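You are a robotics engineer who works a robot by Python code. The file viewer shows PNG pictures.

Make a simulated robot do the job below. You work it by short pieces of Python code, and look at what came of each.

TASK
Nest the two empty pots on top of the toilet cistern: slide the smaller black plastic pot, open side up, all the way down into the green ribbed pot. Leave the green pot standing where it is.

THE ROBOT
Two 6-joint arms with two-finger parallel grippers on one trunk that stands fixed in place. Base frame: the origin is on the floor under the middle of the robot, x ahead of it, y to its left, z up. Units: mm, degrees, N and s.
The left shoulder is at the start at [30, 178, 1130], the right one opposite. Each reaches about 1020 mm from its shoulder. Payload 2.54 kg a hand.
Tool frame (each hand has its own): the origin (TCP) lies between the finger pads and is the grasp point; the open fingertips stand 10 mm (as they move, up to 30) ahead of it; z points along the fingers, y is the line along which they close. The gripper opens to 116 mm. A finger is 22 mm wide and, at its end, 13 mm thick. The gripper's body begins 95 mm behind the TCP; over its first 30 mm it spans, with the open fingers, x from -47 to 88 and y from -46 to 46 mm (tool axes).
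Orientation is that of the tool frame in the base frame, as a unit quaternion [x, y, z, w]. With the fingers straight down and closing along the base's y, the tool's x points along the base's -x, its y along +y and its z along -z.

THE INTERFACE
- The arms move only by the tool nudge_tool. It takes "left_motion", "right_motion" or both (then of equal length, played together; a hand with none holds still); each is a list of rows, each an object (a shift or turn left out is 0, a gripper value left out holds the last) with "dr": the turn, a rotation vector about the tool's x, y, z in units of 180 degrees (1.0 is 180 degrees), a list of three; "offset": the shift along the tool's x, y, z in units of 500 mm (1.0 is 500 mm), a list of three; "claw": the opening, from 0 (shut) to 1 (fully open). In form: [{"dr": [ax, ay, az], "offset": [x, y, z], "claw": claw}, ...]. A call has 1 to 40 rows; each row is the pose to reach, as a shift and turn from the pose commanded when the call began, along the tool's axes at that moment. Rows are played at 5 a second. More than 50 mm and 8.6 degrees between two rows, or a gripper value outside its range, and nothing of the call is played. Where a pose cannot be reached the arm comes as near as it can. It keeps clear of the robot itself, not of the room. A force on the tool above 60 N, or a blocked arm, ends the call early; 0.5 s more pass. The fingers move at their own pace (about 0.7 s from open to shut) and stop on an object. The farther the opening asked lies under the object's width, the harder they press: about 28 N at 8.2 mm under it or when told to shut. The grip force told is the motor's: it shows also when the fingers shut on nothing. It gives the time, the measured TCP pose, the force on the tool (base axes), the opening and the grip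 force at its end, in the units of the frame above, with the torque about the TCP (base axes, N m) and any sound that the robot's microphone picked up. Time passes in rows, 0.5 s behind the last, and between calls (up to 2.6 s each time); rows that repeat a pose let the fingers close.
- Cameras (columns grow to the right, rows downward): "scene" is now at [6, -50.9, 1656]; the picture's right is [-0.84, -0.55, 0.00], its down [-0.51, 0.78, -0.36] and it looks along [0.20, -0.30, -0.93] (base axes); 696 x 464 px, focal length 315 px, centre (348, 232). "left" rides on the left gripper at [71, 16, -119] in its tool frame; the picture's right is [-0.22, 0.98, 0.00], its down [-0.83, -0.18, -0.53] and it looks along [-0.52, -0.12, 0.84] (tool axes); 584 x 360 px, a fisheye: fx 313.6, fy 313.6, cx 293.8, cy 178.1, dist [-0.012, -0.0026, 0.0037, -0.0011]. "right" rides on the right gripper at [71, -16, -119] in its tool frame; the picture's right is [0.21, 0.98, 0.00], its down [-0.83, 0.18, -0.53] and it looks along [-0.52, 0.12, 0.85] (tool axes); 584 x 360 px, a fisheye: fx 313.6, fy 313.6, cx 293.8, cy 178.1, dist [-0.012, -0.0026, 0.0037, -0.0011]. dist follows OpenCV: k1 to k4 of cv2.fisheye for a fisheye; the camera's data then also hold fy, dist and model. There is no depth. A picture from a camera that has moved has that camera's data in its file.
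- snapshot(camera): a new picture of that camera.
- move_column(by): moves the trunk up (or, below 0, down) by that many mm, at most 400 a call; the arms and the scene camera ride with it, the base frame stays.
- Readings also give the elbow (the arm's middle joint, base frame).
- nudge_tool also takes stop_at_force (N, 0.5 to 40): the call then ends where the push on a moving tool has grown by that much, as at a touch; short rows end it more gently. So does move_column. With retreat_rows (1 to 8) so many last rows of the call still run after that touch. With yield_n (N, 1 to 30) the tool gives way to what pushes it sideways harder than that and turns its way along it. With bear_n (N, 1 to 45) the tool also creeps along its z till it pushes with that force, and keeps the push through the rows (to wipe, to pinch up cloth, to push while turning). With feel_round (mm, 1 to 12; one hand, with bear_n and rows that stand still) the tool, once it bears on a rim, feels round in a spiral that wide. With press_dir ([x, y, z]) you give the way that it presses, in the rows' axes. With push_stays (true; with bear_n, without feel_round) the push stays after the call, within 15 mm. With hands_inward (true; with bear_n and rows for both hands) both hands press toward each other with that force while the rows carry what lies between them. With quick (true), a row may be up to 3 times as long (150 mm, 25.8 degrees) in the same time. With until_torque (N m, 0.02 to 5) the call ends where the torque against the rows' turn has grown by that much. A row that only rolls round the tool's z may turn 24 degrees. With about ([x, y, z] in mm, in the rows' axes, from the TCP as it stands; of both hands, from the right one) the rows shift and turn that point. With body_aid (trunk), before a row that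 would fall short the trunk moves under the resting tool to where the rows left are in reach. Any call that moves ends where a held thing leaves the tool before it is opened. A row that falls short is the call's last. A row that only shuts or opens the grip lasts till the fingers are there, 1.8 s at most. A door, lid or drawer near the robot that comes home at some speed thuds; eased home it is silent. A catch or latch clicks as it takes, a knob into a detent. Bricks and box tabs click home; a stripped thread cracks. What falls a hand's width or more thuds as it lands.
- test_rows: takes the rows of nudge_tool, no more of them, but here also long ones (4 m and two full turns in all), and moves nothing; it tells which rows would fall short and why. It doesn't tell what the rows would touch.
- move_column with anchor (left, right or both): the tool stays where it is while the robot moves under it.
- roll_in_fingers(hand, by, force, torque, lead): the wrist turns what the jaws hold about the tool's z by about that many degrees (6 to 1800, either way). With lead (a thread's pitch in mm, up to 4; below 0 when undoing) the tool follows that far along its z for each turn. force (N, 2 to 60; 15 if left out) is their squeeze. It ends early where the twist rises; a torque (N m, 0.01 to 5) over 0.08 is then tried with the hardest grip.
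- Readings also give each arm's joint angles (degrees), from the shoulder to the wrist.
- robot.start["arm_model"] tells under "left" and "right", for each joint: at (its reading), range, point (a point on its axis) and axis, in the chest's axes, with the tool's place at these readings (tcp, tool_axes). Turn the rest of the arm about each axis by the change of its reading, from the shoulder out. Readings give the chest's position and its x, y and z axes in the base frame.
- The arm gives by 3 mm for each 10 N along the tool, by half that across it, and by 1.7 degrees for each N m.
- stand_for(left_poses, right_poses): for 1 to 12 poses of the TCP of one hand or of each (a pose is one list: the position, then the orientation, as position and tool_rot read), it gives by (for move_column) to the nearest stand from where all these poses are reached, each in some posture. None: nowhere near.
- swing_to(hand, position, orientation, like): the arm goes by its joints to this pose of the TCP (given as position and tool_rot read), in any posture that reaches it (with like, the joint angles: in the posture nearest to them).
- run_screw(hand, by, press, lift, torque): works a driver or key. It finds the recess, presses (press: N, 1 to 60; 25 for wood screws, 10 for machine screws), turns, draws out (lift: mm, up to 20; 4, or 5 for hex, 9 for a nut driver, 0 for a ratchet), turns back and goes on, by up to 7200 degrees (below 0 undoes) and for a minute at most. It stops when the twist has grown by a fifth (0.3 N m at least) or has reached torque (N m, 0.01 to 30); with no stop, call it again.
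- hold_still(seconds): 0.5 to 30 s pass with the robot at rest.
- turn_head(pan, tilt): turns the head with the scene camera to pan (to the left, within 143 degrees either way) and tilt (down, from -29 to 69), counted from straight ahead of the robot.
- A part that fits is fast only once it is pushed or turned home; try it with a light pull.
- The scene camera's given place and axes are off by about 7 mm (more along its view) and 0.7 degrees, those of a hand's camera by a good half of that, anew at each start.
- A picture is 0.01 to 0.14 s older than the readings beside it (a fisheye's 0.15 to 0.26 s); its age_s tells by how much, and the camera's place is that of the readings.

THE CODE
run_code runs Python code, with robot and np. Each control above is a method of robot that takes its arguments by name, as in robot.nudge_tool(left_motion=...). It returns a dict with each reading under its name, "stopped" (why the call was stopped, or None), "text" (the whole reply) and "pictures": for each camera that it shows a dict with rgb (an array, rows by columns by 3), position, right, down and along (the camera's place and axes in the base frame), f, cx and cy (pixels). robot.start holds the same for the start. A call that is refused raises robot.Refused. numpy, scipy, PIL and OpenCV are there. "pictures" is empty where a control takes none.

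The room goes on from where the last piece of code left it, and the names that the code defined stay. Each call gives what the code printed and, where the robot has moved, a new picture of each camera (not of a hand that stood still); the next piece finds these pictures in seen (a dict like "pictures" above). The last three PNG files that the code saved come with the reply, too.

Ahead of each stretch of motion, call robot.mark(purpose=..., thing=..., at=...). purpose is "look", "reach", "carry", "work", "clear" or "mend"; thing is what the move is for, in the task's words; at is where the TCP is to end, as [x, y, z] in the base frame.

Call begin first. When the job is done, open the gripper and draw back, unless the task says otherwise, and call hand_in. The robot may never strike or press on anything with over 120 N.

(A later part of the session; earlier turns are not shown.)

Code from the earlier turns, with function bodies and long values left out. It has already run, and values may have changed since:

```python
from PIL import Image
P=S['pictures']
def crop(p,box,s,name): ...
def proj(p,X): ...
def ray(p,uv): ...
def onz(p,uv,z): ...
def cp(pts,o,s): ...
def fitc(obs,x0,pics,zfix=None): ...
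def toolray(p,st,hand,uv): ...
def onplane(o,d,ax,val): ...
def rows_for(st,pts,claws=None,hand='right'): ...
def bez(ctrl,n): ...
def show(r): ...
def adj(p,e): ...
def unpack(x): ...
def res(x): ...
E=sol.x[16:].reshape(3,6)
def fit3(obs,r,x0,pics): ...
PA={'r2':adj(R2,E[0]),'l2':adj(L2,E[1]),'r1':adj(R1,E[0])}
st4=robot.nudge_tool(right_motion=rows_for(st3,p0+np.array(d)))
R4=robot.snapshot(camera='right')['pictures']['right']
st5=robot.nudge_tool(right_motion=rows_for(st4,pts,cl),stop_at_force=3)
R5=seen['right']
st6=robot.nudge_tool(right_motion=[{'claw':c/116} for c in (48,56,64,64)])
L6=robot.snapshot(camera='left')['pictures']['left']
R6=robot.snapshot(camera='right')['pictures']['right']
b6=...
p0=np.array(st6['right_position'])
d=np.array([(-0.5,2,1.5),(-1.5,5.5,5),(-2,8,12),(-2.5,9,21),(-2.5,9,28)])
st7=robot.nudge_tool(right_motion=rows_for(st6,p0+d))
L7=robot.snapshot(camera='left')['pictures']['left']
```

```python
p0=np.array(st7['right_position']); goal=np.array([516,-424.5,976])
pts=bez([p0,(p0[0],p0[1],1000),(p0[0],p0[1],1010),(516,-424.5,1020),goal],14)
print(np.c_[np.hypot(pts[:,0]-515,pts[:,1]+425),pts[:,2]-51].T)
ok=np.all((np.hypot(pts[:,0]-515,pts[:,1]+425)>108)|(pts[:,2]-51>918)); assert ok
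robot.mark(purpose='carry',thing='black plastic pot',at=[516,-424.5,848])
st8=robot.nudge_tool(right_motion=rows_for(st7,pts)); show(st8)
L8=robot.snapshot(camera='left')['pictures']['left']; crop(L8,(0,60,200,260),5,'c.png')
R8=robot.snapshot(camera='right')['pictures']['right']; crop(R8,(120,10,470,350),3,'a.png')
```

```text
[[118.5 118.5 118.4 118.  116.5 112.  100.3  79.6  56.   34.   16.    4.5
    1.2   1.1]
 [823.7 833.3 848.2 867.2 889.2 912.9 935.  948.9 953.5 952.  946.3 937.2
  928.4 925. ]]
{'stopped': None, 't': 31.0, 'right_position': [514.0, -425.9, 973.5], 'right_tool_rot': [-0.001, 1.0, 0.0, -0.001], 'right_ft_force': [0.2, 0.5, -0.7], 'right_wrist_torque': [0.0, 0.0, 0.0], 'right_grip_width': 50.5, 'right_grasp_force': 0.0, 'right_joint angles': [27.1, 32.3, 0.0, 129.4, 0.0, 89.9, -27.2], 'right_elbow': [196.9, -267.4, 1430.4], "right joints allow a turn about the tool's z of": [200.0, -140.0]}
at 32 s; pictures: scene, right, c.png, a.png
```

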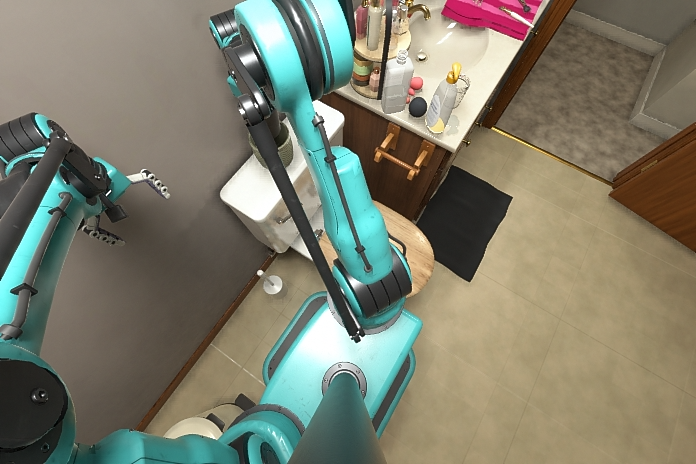

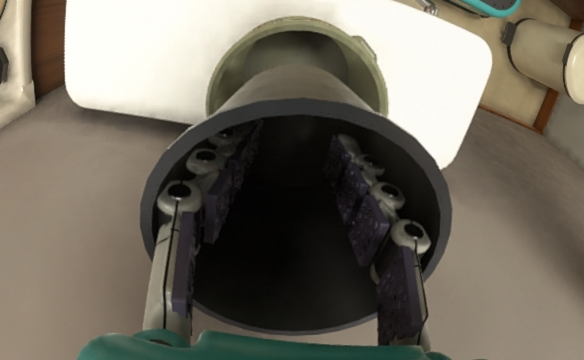

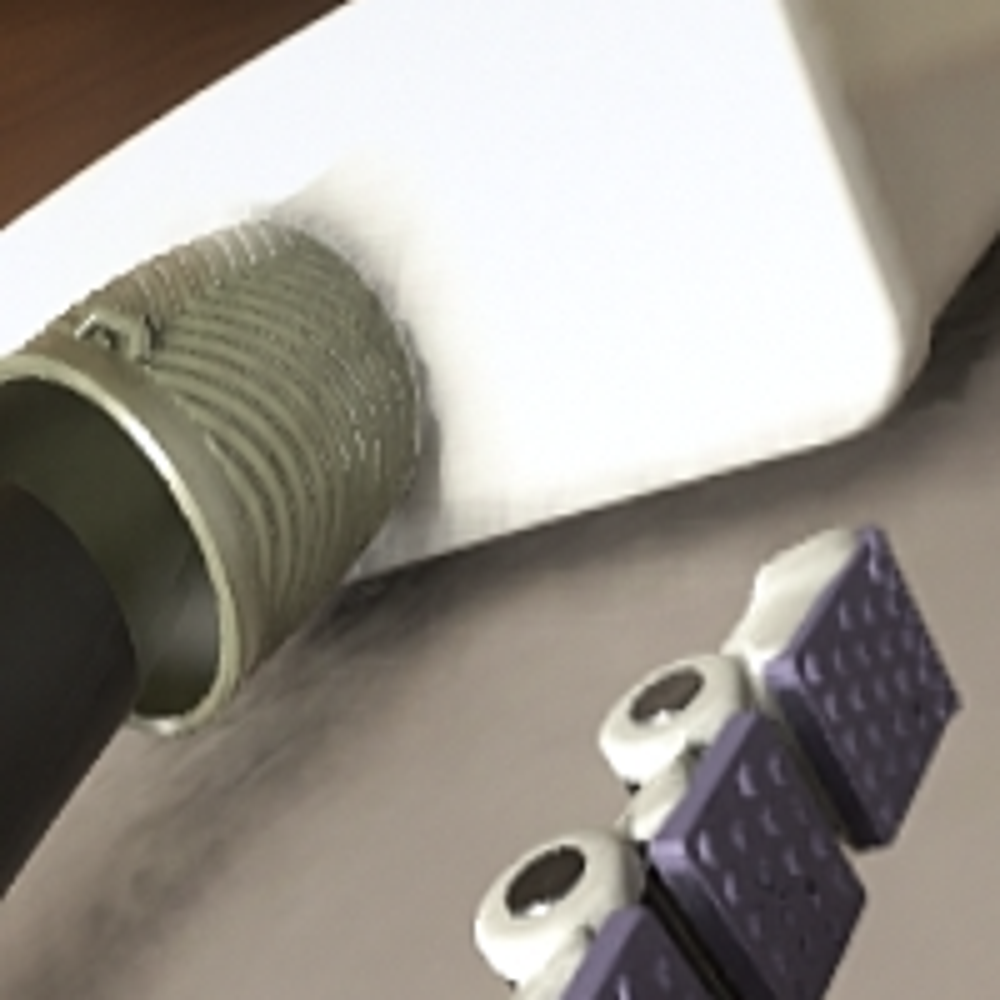

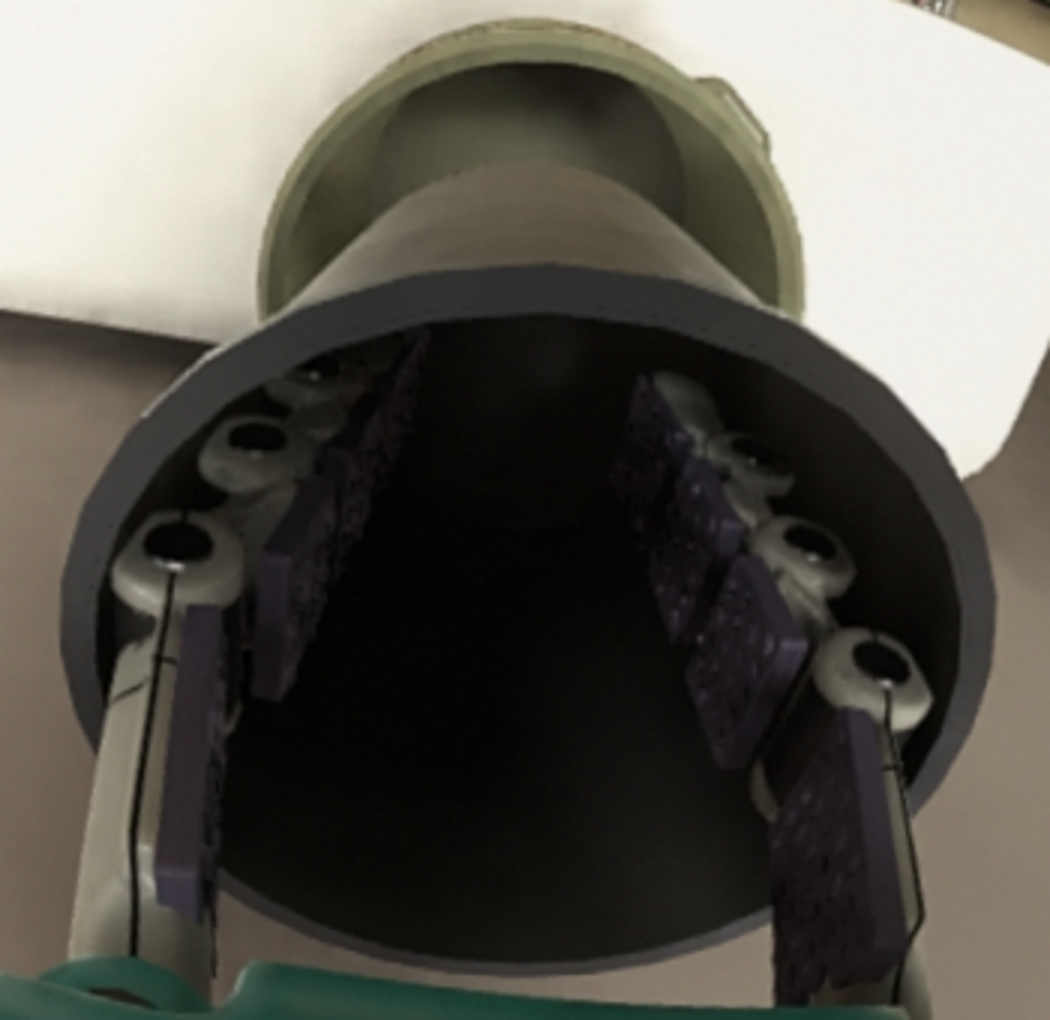

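```python
PA['r8']=adj(R8,E[0]); PA['l8']=adj(L8,E[1]); PA['left']=adj(P['left'],E[1])
g8={'r8':cp([(281,305),(288,235),(325,165),(385,105),(450,73),(530,61),(620,76),(690,118),(750,190),(775,255),(779,300)],(120,10),3)}
for z in (904,906,908,910): print('green',z,fitc(g8,[515,-425,906,53],PA,z))
b8={'r8':b6['r6']}
print('black rim',fit3(b8,50.2,[514,-425,1026],PA))
bt={'r8':cp([(420,190),(470,168),(520,162),(575,168),(625,190)],(120,10),3)}
print('black base',fitc(bt,[515,-425,906,39],PA,925))
gl={'l8':cp([(0,385),(40,378),(100,408),(160,475),(200,555),(220,640),(213,692),(180,716),(140,713)],(0,60),5)}
print('green L',fitc(gl,[515,-425,906,53],PA,907))
gl0={'left':cp([(3,600),(25,548),(70,525),(130,550),(195,625),(245,715),(266,800),(255,850),(210,875),(150,858),(80,800),(20,700)],(0,30),5)}
print('green L start',fitc(gl0,[515,-425,906,53],PA,907))
print(L8['position'],P['left']['position'])
```

```text
green 904 (array([ 513.3, -426. , 2032.7,   54.4]), np.float64(0.3552226712450089))
green 906 (array([ 512.6, -426.2, -220.7,   53.9]), np.float64(0.35522267127960205))
green 908 (array([ 511.9, -426.4,  906. ,   53.3]), np.float64(0.35522267124496176))
green 910 (array([ 511.1, -426.6,  906. ,   52.7]), np.float64(0.3552226712448979))
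black rim (array([ 514. , -427.6, 1026.9]), array([-0. , -0.3]), 0.52)
black base (array([ 512.5, -428. ,  914.8,   36.5]), np.float64(0.12410561908794873))
green L (array([ 511. , -419.6,  903.8,   52.3]), np.float64(0.40339717246179624))
green L start (array([ 516.7, -405.1,  906. ,   51.6]), np.float64(0.8968800740557027))
[ 442.7  -28.4 1166.7] [ 443.7  -29.6 1167.1]
at 32 s; pictures: none, as the robot has not moved
```

```python
p0=np.array(st8['right_position']); goal=p0+np.array([-1.8,1.4,-88])
pts=bez([p0,p0+np.array([-1.8,1.4,-15]),goal],9)
robot.mark(purpose='carry',thing='black plastic pot',at=[float(goal[0]),float(goal[1]),848])
st9=robot.nudge_tool(right_motion=rows_for(st8,pts),stop_at_force=4); show(st9)
L9=robot.snapshot(camera='left')['pictures']['left']; crop(L9,(0,60,200,260),5,'c.png')
R9=robot.snapshot(camera='right')['pictures']['right']; crop(R9,(120,10,470,350),3,'a.png')
```

```text
{'stopped': None, 't': 36.0, 'right_position': [514.0, -423.5, 886.7], 'right_tool_rot': [-0.001, 1.0, 0.0, -0.001], 'right_ft_force': [0.4, 0.5, -0.1], 'right_wrist_torque': [0.01, -0.02, 0.02], 'right_grip_width': 50.5, 'right_grasp_force': 0.1, 'right_joint angles': [26.9, 42.3, 0.0, 141.8, 0.0, 89.9, -26.9], 'right_elbow': [242.5, -284.4, 1391.3], "right joints allow a turn about the tool's z of": [200.0, -140.0]}
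at 37 s; pictures: scene, right, c.png, a.png
```

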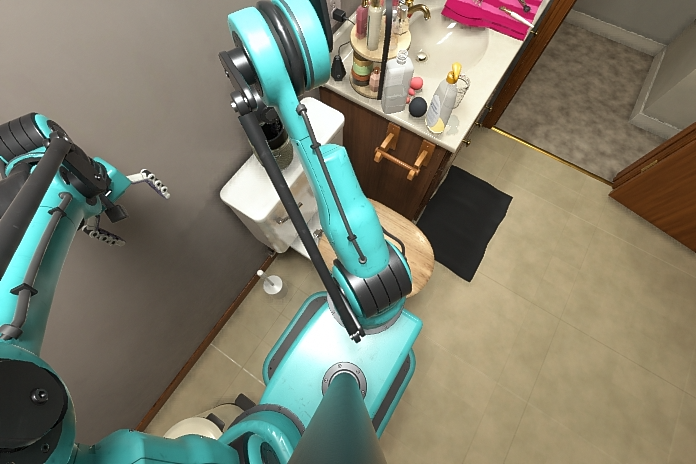

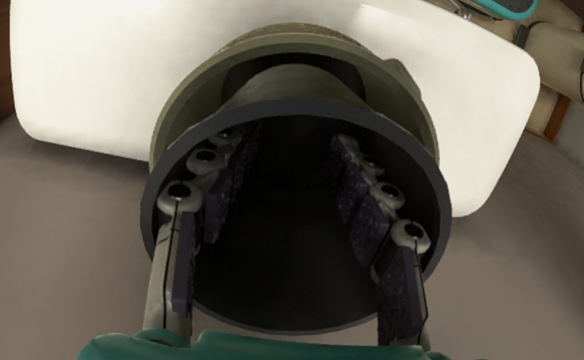

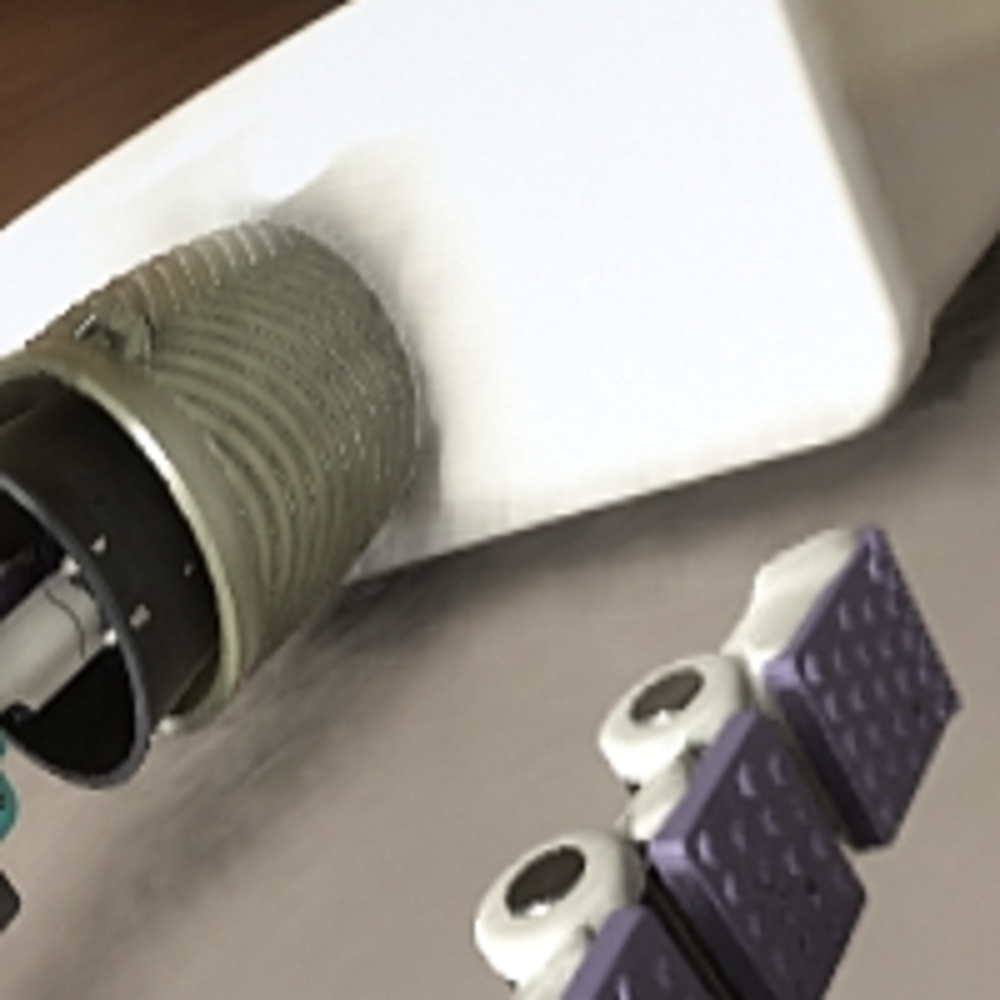

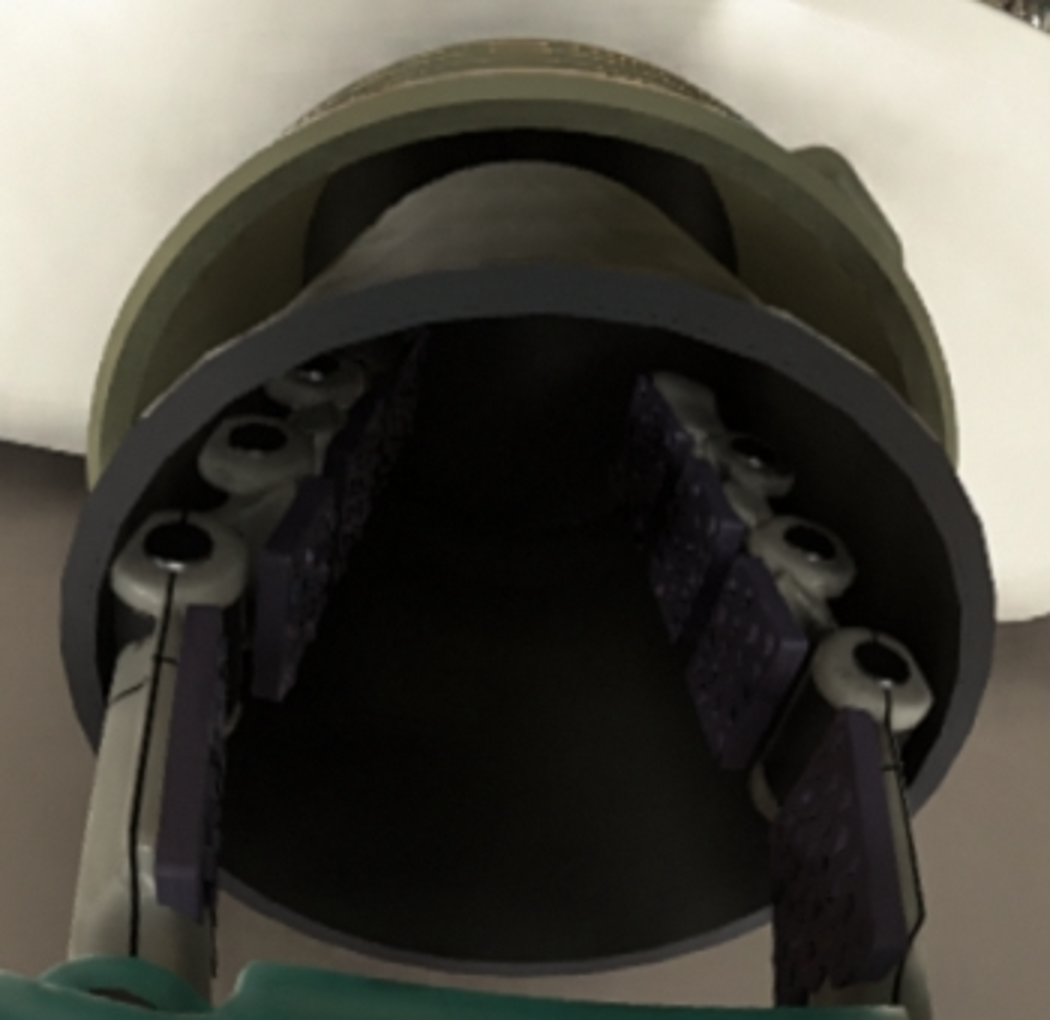

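```python
PA['r9']=adj(R9,E[0])
g9={'r9':cp([(138,400),(160,330),(215,255),(290,195),(380,152),(460,133),(530,129),(620,138),(700,165),(780,213),(850,280),(895,350),(908,400)],(120,10),3)}
gg=fit3(g9,53.3,[513,-426,907],PA); gz=fitc(g9,[515,-425,906,53],PA,908); bk=fit3({'r9':b6['r6']},50.2,[514,-425,940],PA)
print(gg,gz,bk)
dxy=np.clip(gz[0][:2]-bk[0][:2],-2.5,2.5); print(dxy)
p0=np.array(st9['right_position'])
dz=np.array([4,9,14,19,23,26,29,31.5,34,36,38,40,42,44,46,48])
pts=[p0+np.r_[dxy*min(1,z/14),-z] for z in dz]
robot.mark(purpose='carry',thing='black plastic pot',at=[float(pts[-1][0]),float(pts[-1][1]),848])
st10=robot.nudge_tool(right_motion=rows_for(st9,pts),stop_at_force=3); show(st10)
L10=robot.snapshot(camera='left')['pictures']['left']; crop(L10,(0,60,200,260),5,'c.png')
R10=robot.snapshot(camera='right')['pictures']['right']; crop(R10,(90,10,500,355),3,'a.png')
```

```text
(array([ 511.4, -424.1,  905.9]), array([ 2.1, -0.3]), 0.4) (array([ 510.9, -424.2,  922.7,   52.8]), np.float64(0.4479737139092826)) (array([ 513.2, -423.2,  940.4]), array([ 0.1, -0.4]), 0.52)
[-2.3 -1. ]
{'stopped': "stopped in row 13 (right hand): the force on the tool changed by as much as was asked; the commanded pose now lies on the row's line, as far along as the tool got", 't': 40.1, 'right_position': [511.4, -425.2, 847.5], 'right_tool_rot': [-0.001, 1.0, -0.001, -0.001], 'right_ft_force': [-0.5, -0.5, 0.3], 'right_wrist_torque': [-0.04, 0.01, -0.01], 'right_grip_width': 50.5, 'right_grasp_force': 0.0, 'right_joint angles': [27.0, 47.1, 0.0, 146.9, -0.1, 89.9, -27.1], 'right_elbow': [261.3, -298.1, 1369.5], "right joints allow a turn about the tool's z of": [200.0, -140.0]}
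at 41 s; pictures: scene, right, c.png, a.png
```

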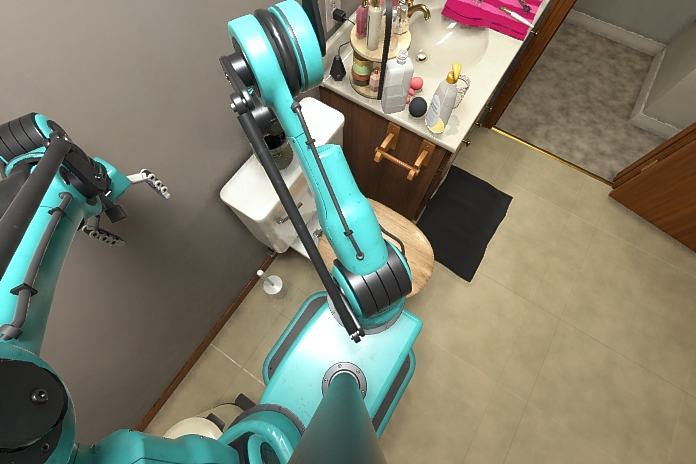

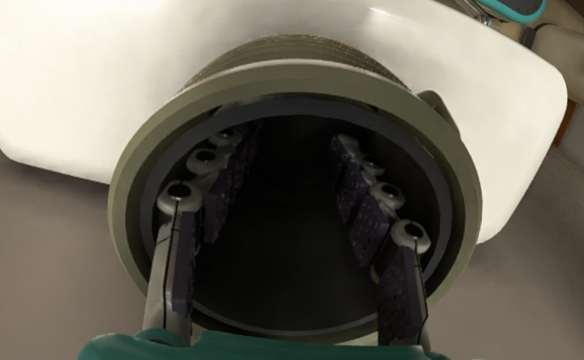

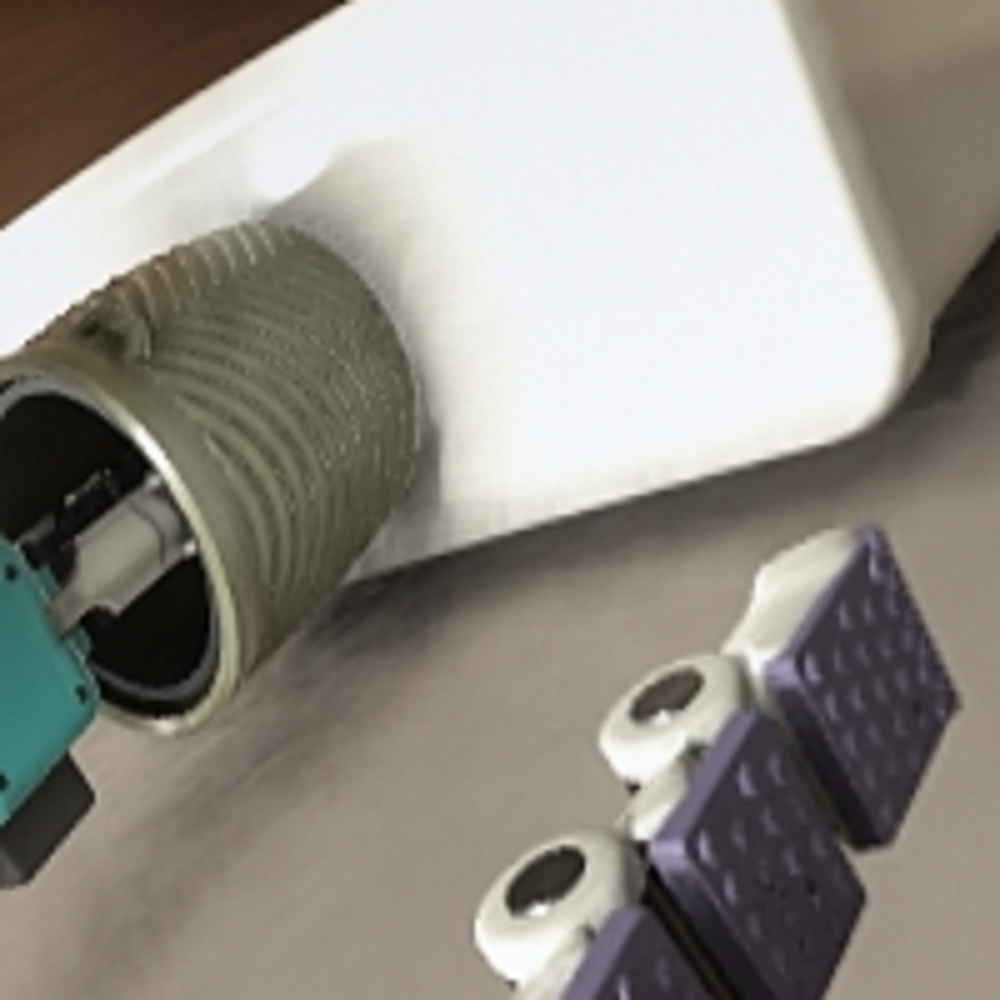

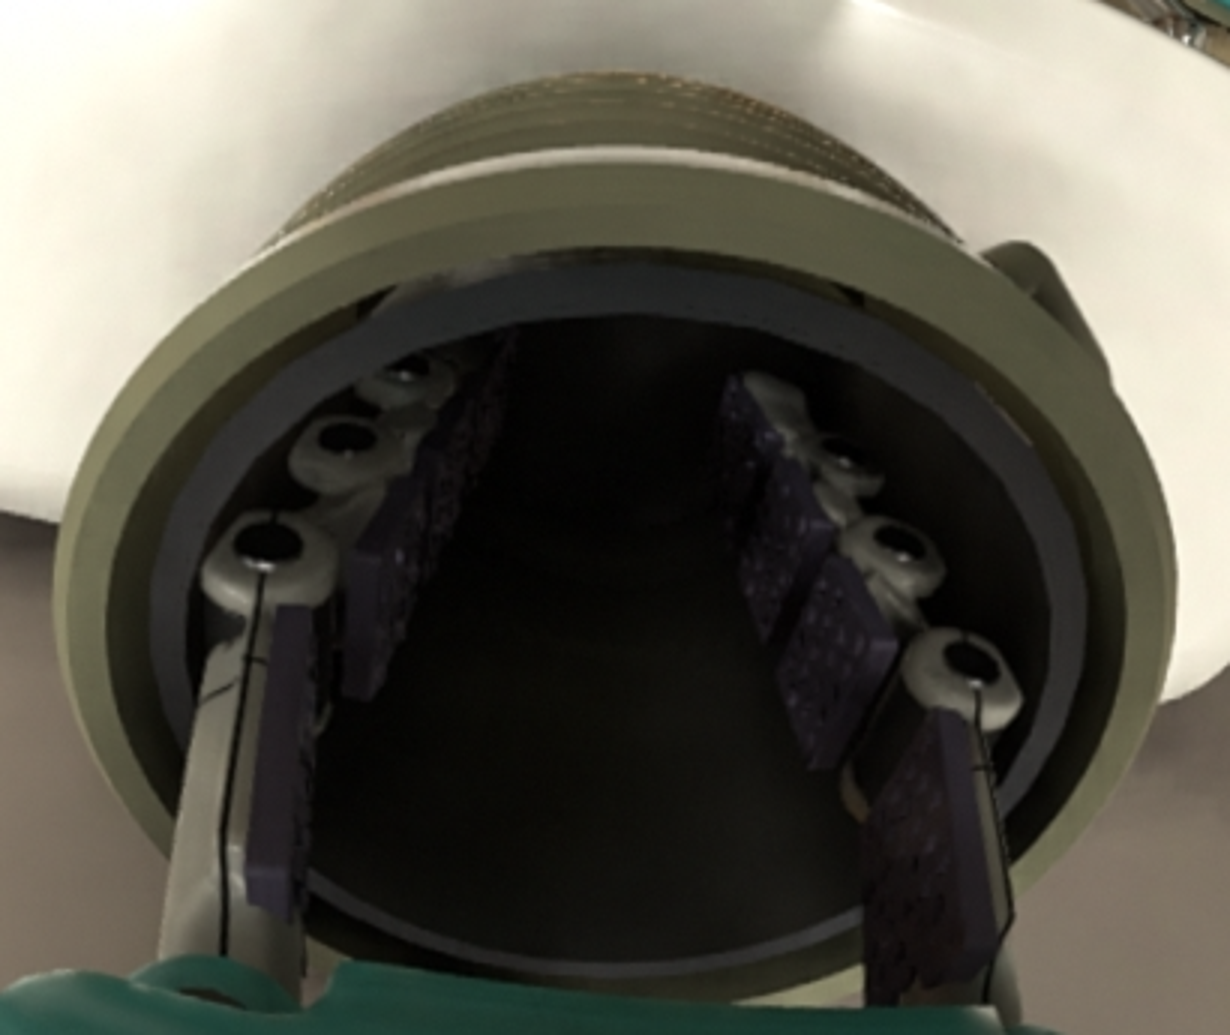

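```python
p0=np.array(st10['right_position']); goal=p0+np.array([5,19,0])
pts=bez([p0,goal],7)
robot.mark(purpose='mend',thing='green ribbed pot',at=list(map(float,goal)))
st11=robot.nudge_tool(right_motion=rows_for(st10,pts),stop_at_force=12); show(st11)
L11=robot.snapshot(camera='left')['pictures']['left']
a=Image.fromarray(P['left']['rgb']).crop((0,90,110,220)).resize((550,650),Image.BICUBIC); b=Image.fromarray(L11['rgb']).crop((0,90,110,220)).resize((550,650),Image.BICUBIC)
Image.fromarray(np.hstack([np.array(a),np.array(b),np.array(Image.blend(a,b,.5))])).save('c.png')
```

```text
{'stopped': None, 't': 42.8, 'right_position': [516.4, -406.9, 848.3], 'right_tool_rot': [-0.001, 1.0, 0.002, 0.001], 'right_ft_force': [-0.9, -3.3, 3.5], 'right_wrist_torque': [0.11, -0.03, 0.0], 'right_grip_width': 50.5, 'right_grasp_force': 0.0, 'right_joint angles': [25.1, 46.9, 0.0, 147.2, 0.1, 89.9, -25.2], 'right_elbow': [262.3, -287.0, 1369.9], "right joints allow a turn about the tool's z of": [190.0, -140.0]}
at 43 s; pictures: scene, right, c.png
```

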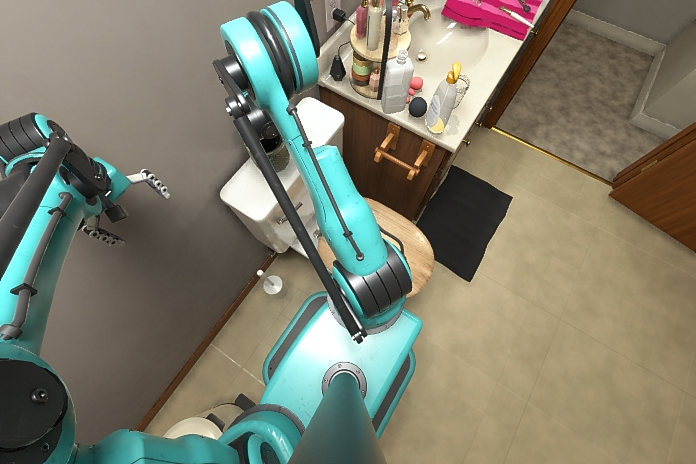

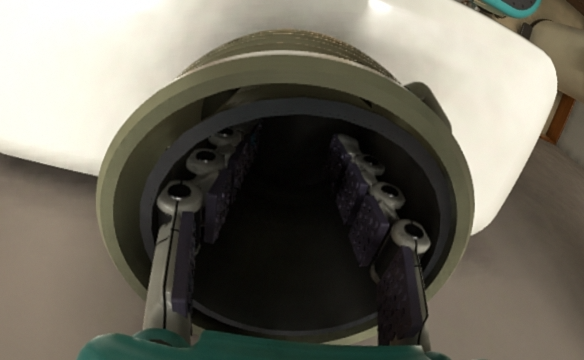

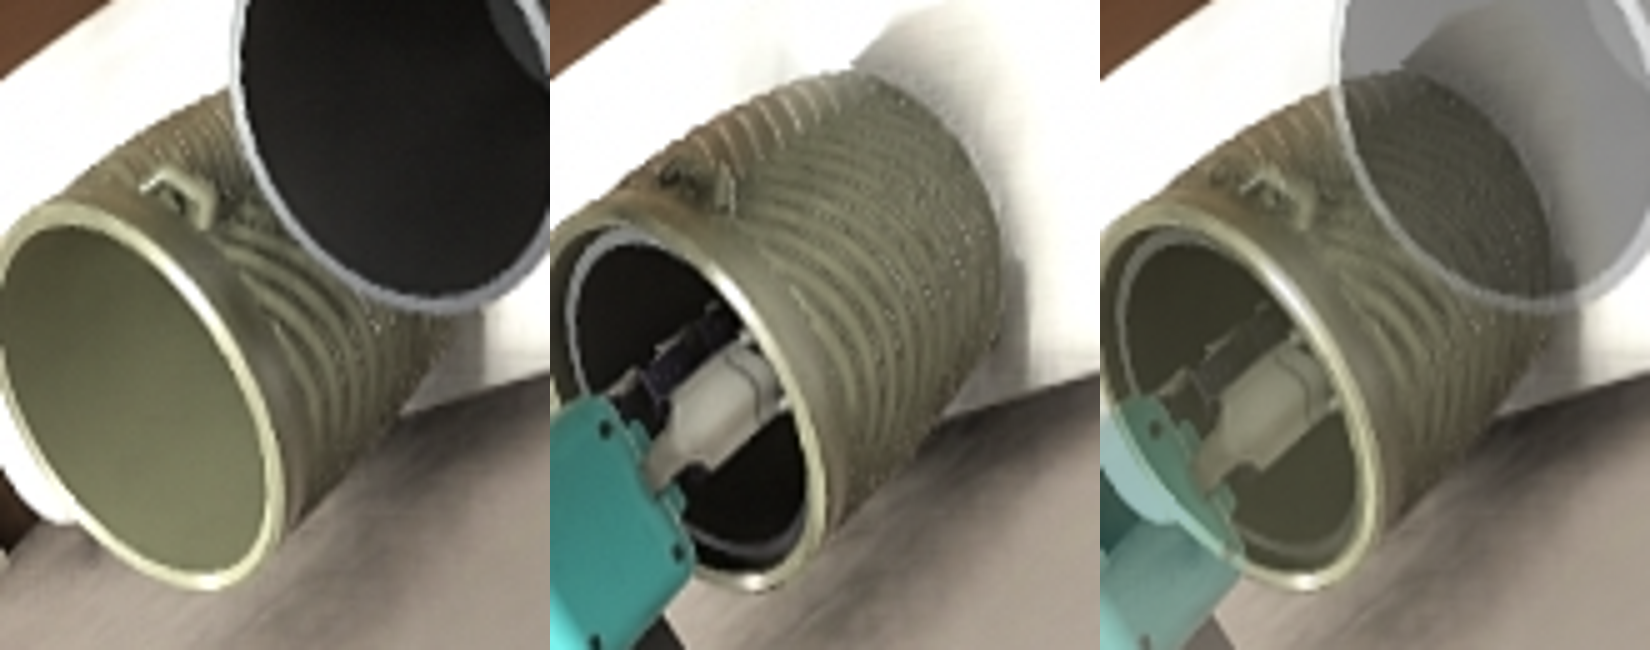

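```python
p0=np.array(st11['right_position'])
robot.mark(purpose='clear',thing='black plastic pot',at=[515.5,-409,965])
st12=robot.nudge_tool(right_motion=rows_for(st11,[p0+(-.3,-1,0),p0+(-.6,-2,0),p0+(-.7,-2.5,1)],[44/116,34/116,26/116])); show(st12)
if st12['right_grip_width']<40:
    p1=np.array(st12['right_position']); goal=p1+(0,0,115)
    st13=robot.nudge_tool(right_motion=rows_for(st12,bez([p1,goal],8),[26/116]*8)); show(st13)
L13=robot.snapshot(camera='left')['pictures']['left']; crop(L13,(0,60,200,260),5,'c.png')
```

```text
{'stopped': None, 't': 44.3, 'right_position': [514.8, -408.6, 849.6], 'right_tool_rot': [0.0, 1.0, 0.001, 0.001], 'right_ft_force': [-0.9, -0.6, 0.7], 'right_wrist_torque': [-0.01, 0.0, -0.03], 'right_grip_width': 25.7, 'right_grasp_force': 0.0, 'right_joint angles': [25.3, 46.6, 0.0, 147.3, 0.1, 89.7, -25.3], 'right_elbow': [260.8, -287.7, 1371.7], "right joints allow a turn about the tool's z of": [190.0, -140.0]}
{'stopped': None, 't': 46.3, 'right_position': [515.5, -407.8, 963.8], 'right_tool_rot': [0.0, 1.0, 0.001, 0.001], 'right_ft_force': [-0.1, 0.2, -0.9], 'right_wrist_torque': [-0.02, 0.02, 0.05], 'right_grip_width': 25.7, 'right_grasp_force': 0.1, 'right_joint angles': [25.3, 32.3, 0.0, 131.5, 0.1, 89.8, -25.3], 'right_elbow': [200.6, -260.9, 1429.1], "right joints allow a turn about the tool's z of": [190.0, -140.0]}
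at 46 s; pictures: scene, right, c.png
```

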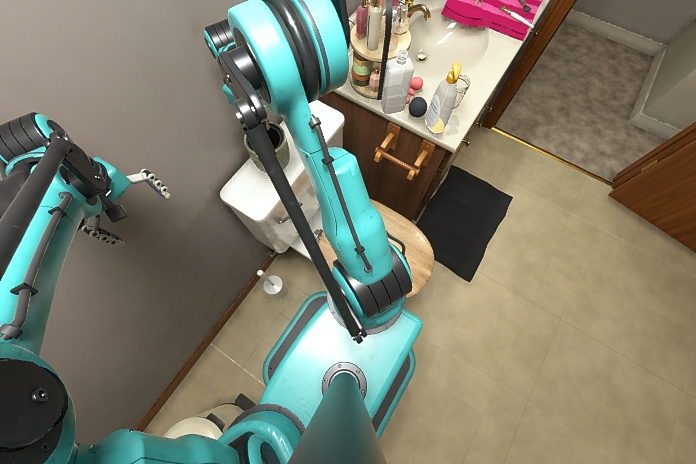

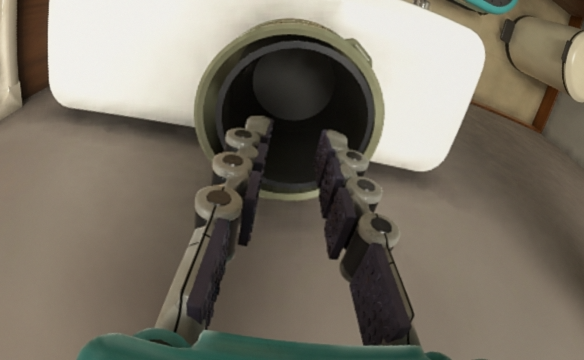

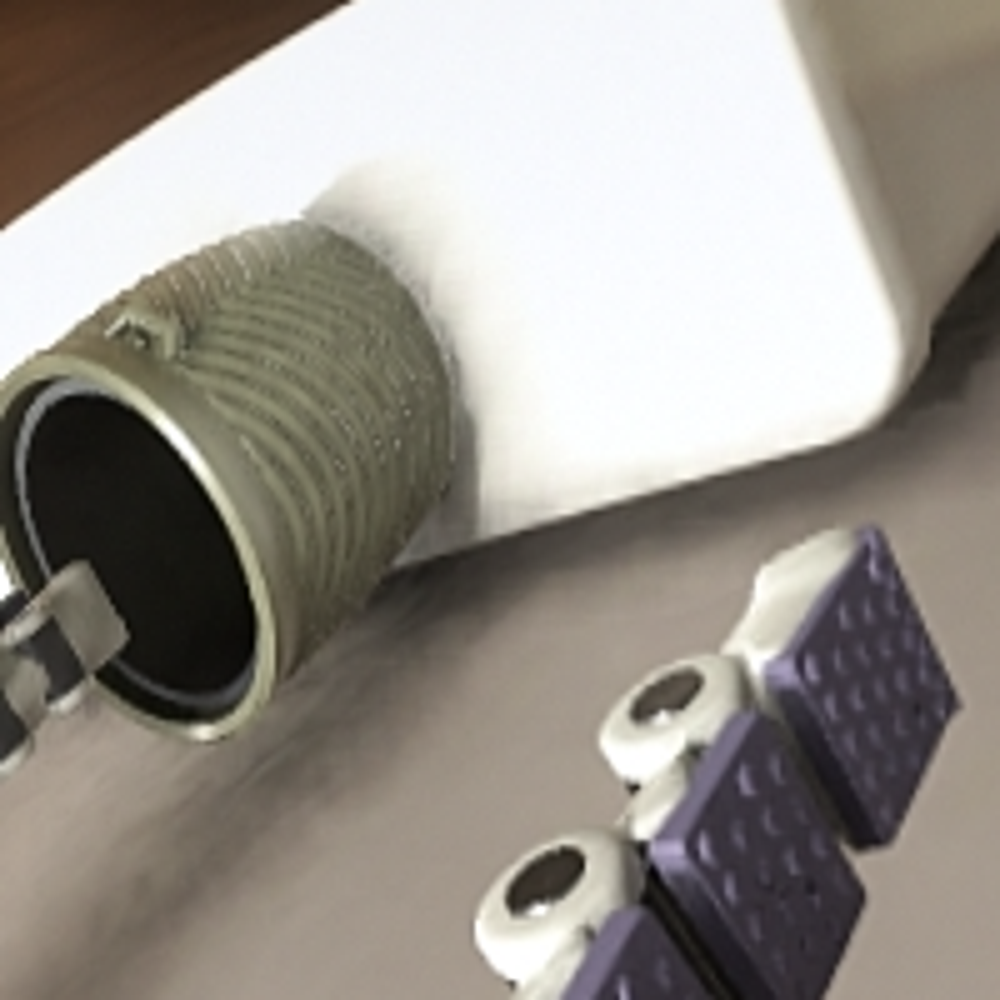

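```python
R13=seen['right']
p0=np.array(st13['right_position']); goal=np.array([400,-385,1090])
pts=bez([p0,(p0[0]-10,p0[1],1050),goal],10)
cl=np.interp(np.arange(1,11),[1,8],[26/116,1])
robot.mark(purpose='clear',thing='black plastic pot',at=list(map(float,goal)))
st14=robot.nudge_tool(right_motion=rows_for(st13,pts,cl)); show(st14)
R14=robot.snapshot(camera='right')['pictures']['right']; S14=robot.snapshot(camera='scene')['pictures']['scene']
a=Image.fromarray(P['scene']['rgb']).crop((210,90,350,240)).resize((700,750),Image.BICUBIC); b=Image.fromarray(S14['rgb']).crop((210,90,350,240)).resize((700,750),Image.BICUBIC)
Image.fromarray(np.hstack([np.array(a),np.array(b)])).save('c.png'); crop(R14,(170,60,360,230),5,'a.png')
```

```text
{'stopped': None, 't': 48.7, 'right_position': [400.4, -385.2, 1092.5], 'right_tool_rot': [0.0, 1.0, 0.002, 0.001], 'right_ft_force': [-0.5, -0.6, -0.8], 'right_wrist_torque': [0.0, -0.01, 0.0], 'right_grip_width': 115.7, 'right_grasp_force': 0.1, 'right_joint angles': [29.3, 4.4, 0.0, 116.0, 0.3, 89.9, -29.4], 'right_elbow': [53.0, -194.1, 1482.7], "right joints allow a turn about the tool's z of": [200.0, -140.0]}
at 49 s; pictures: scene, right, c.png, a.png
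```

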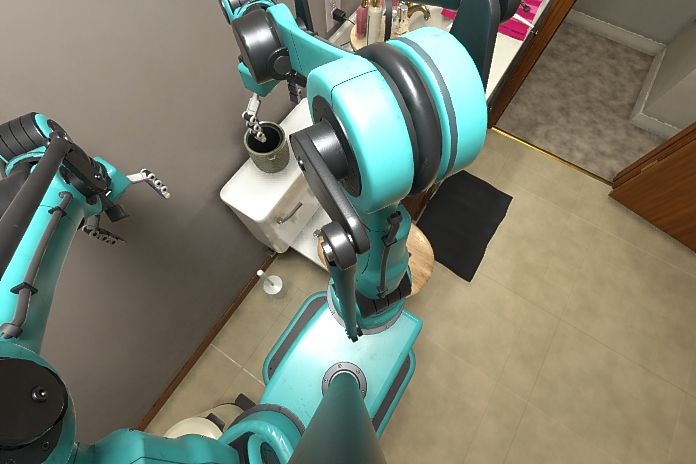

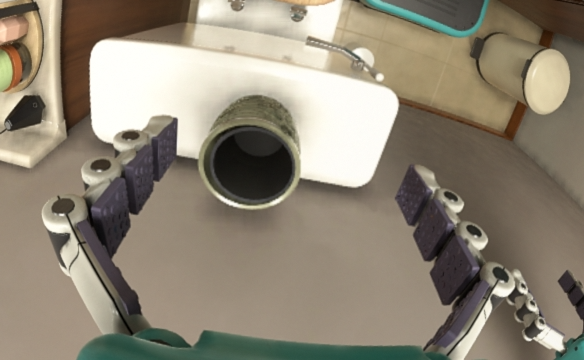

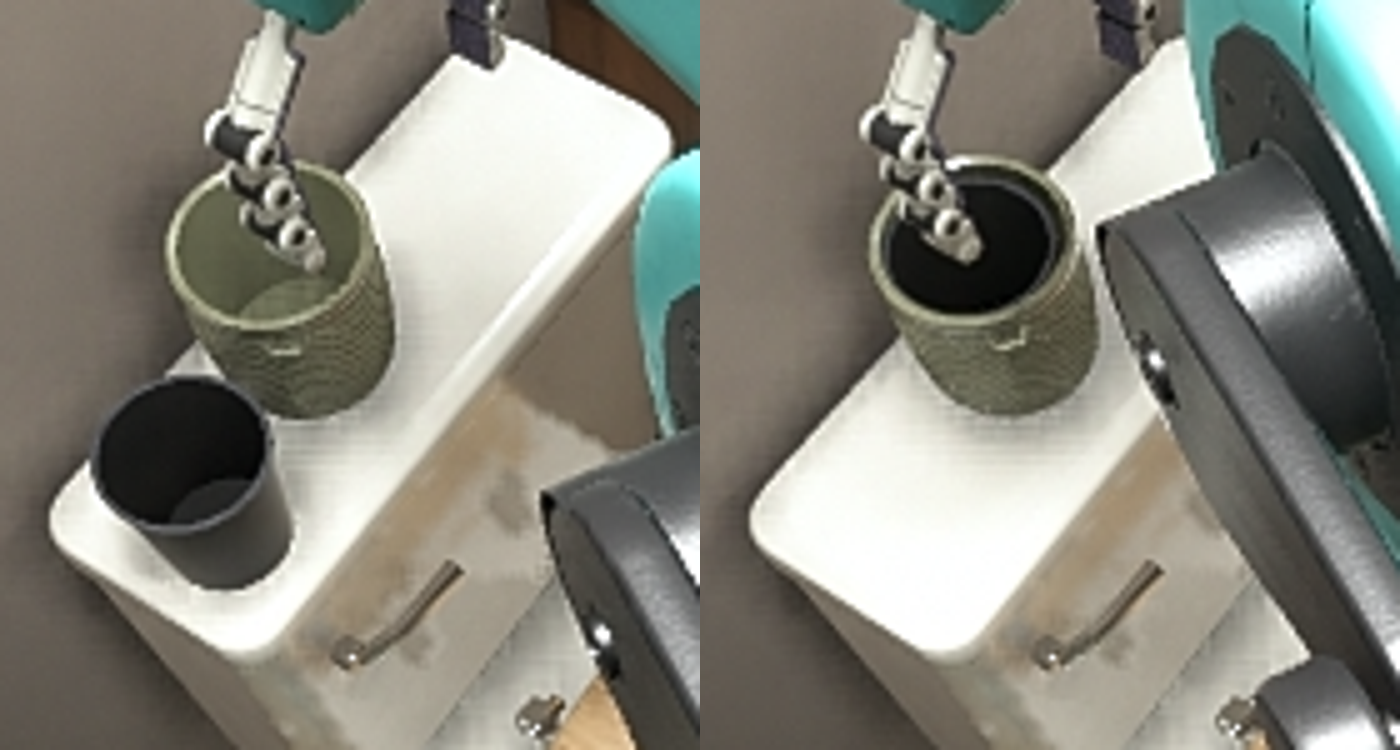

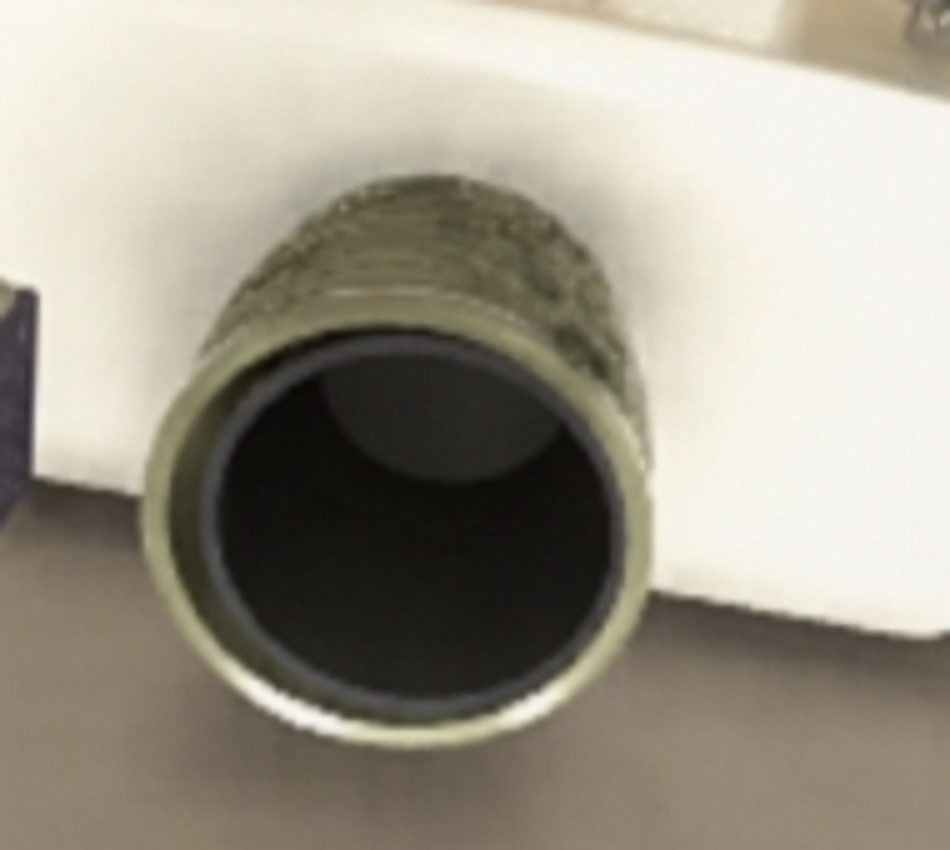

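Request:
hand_in()

```text
Handed in.
```

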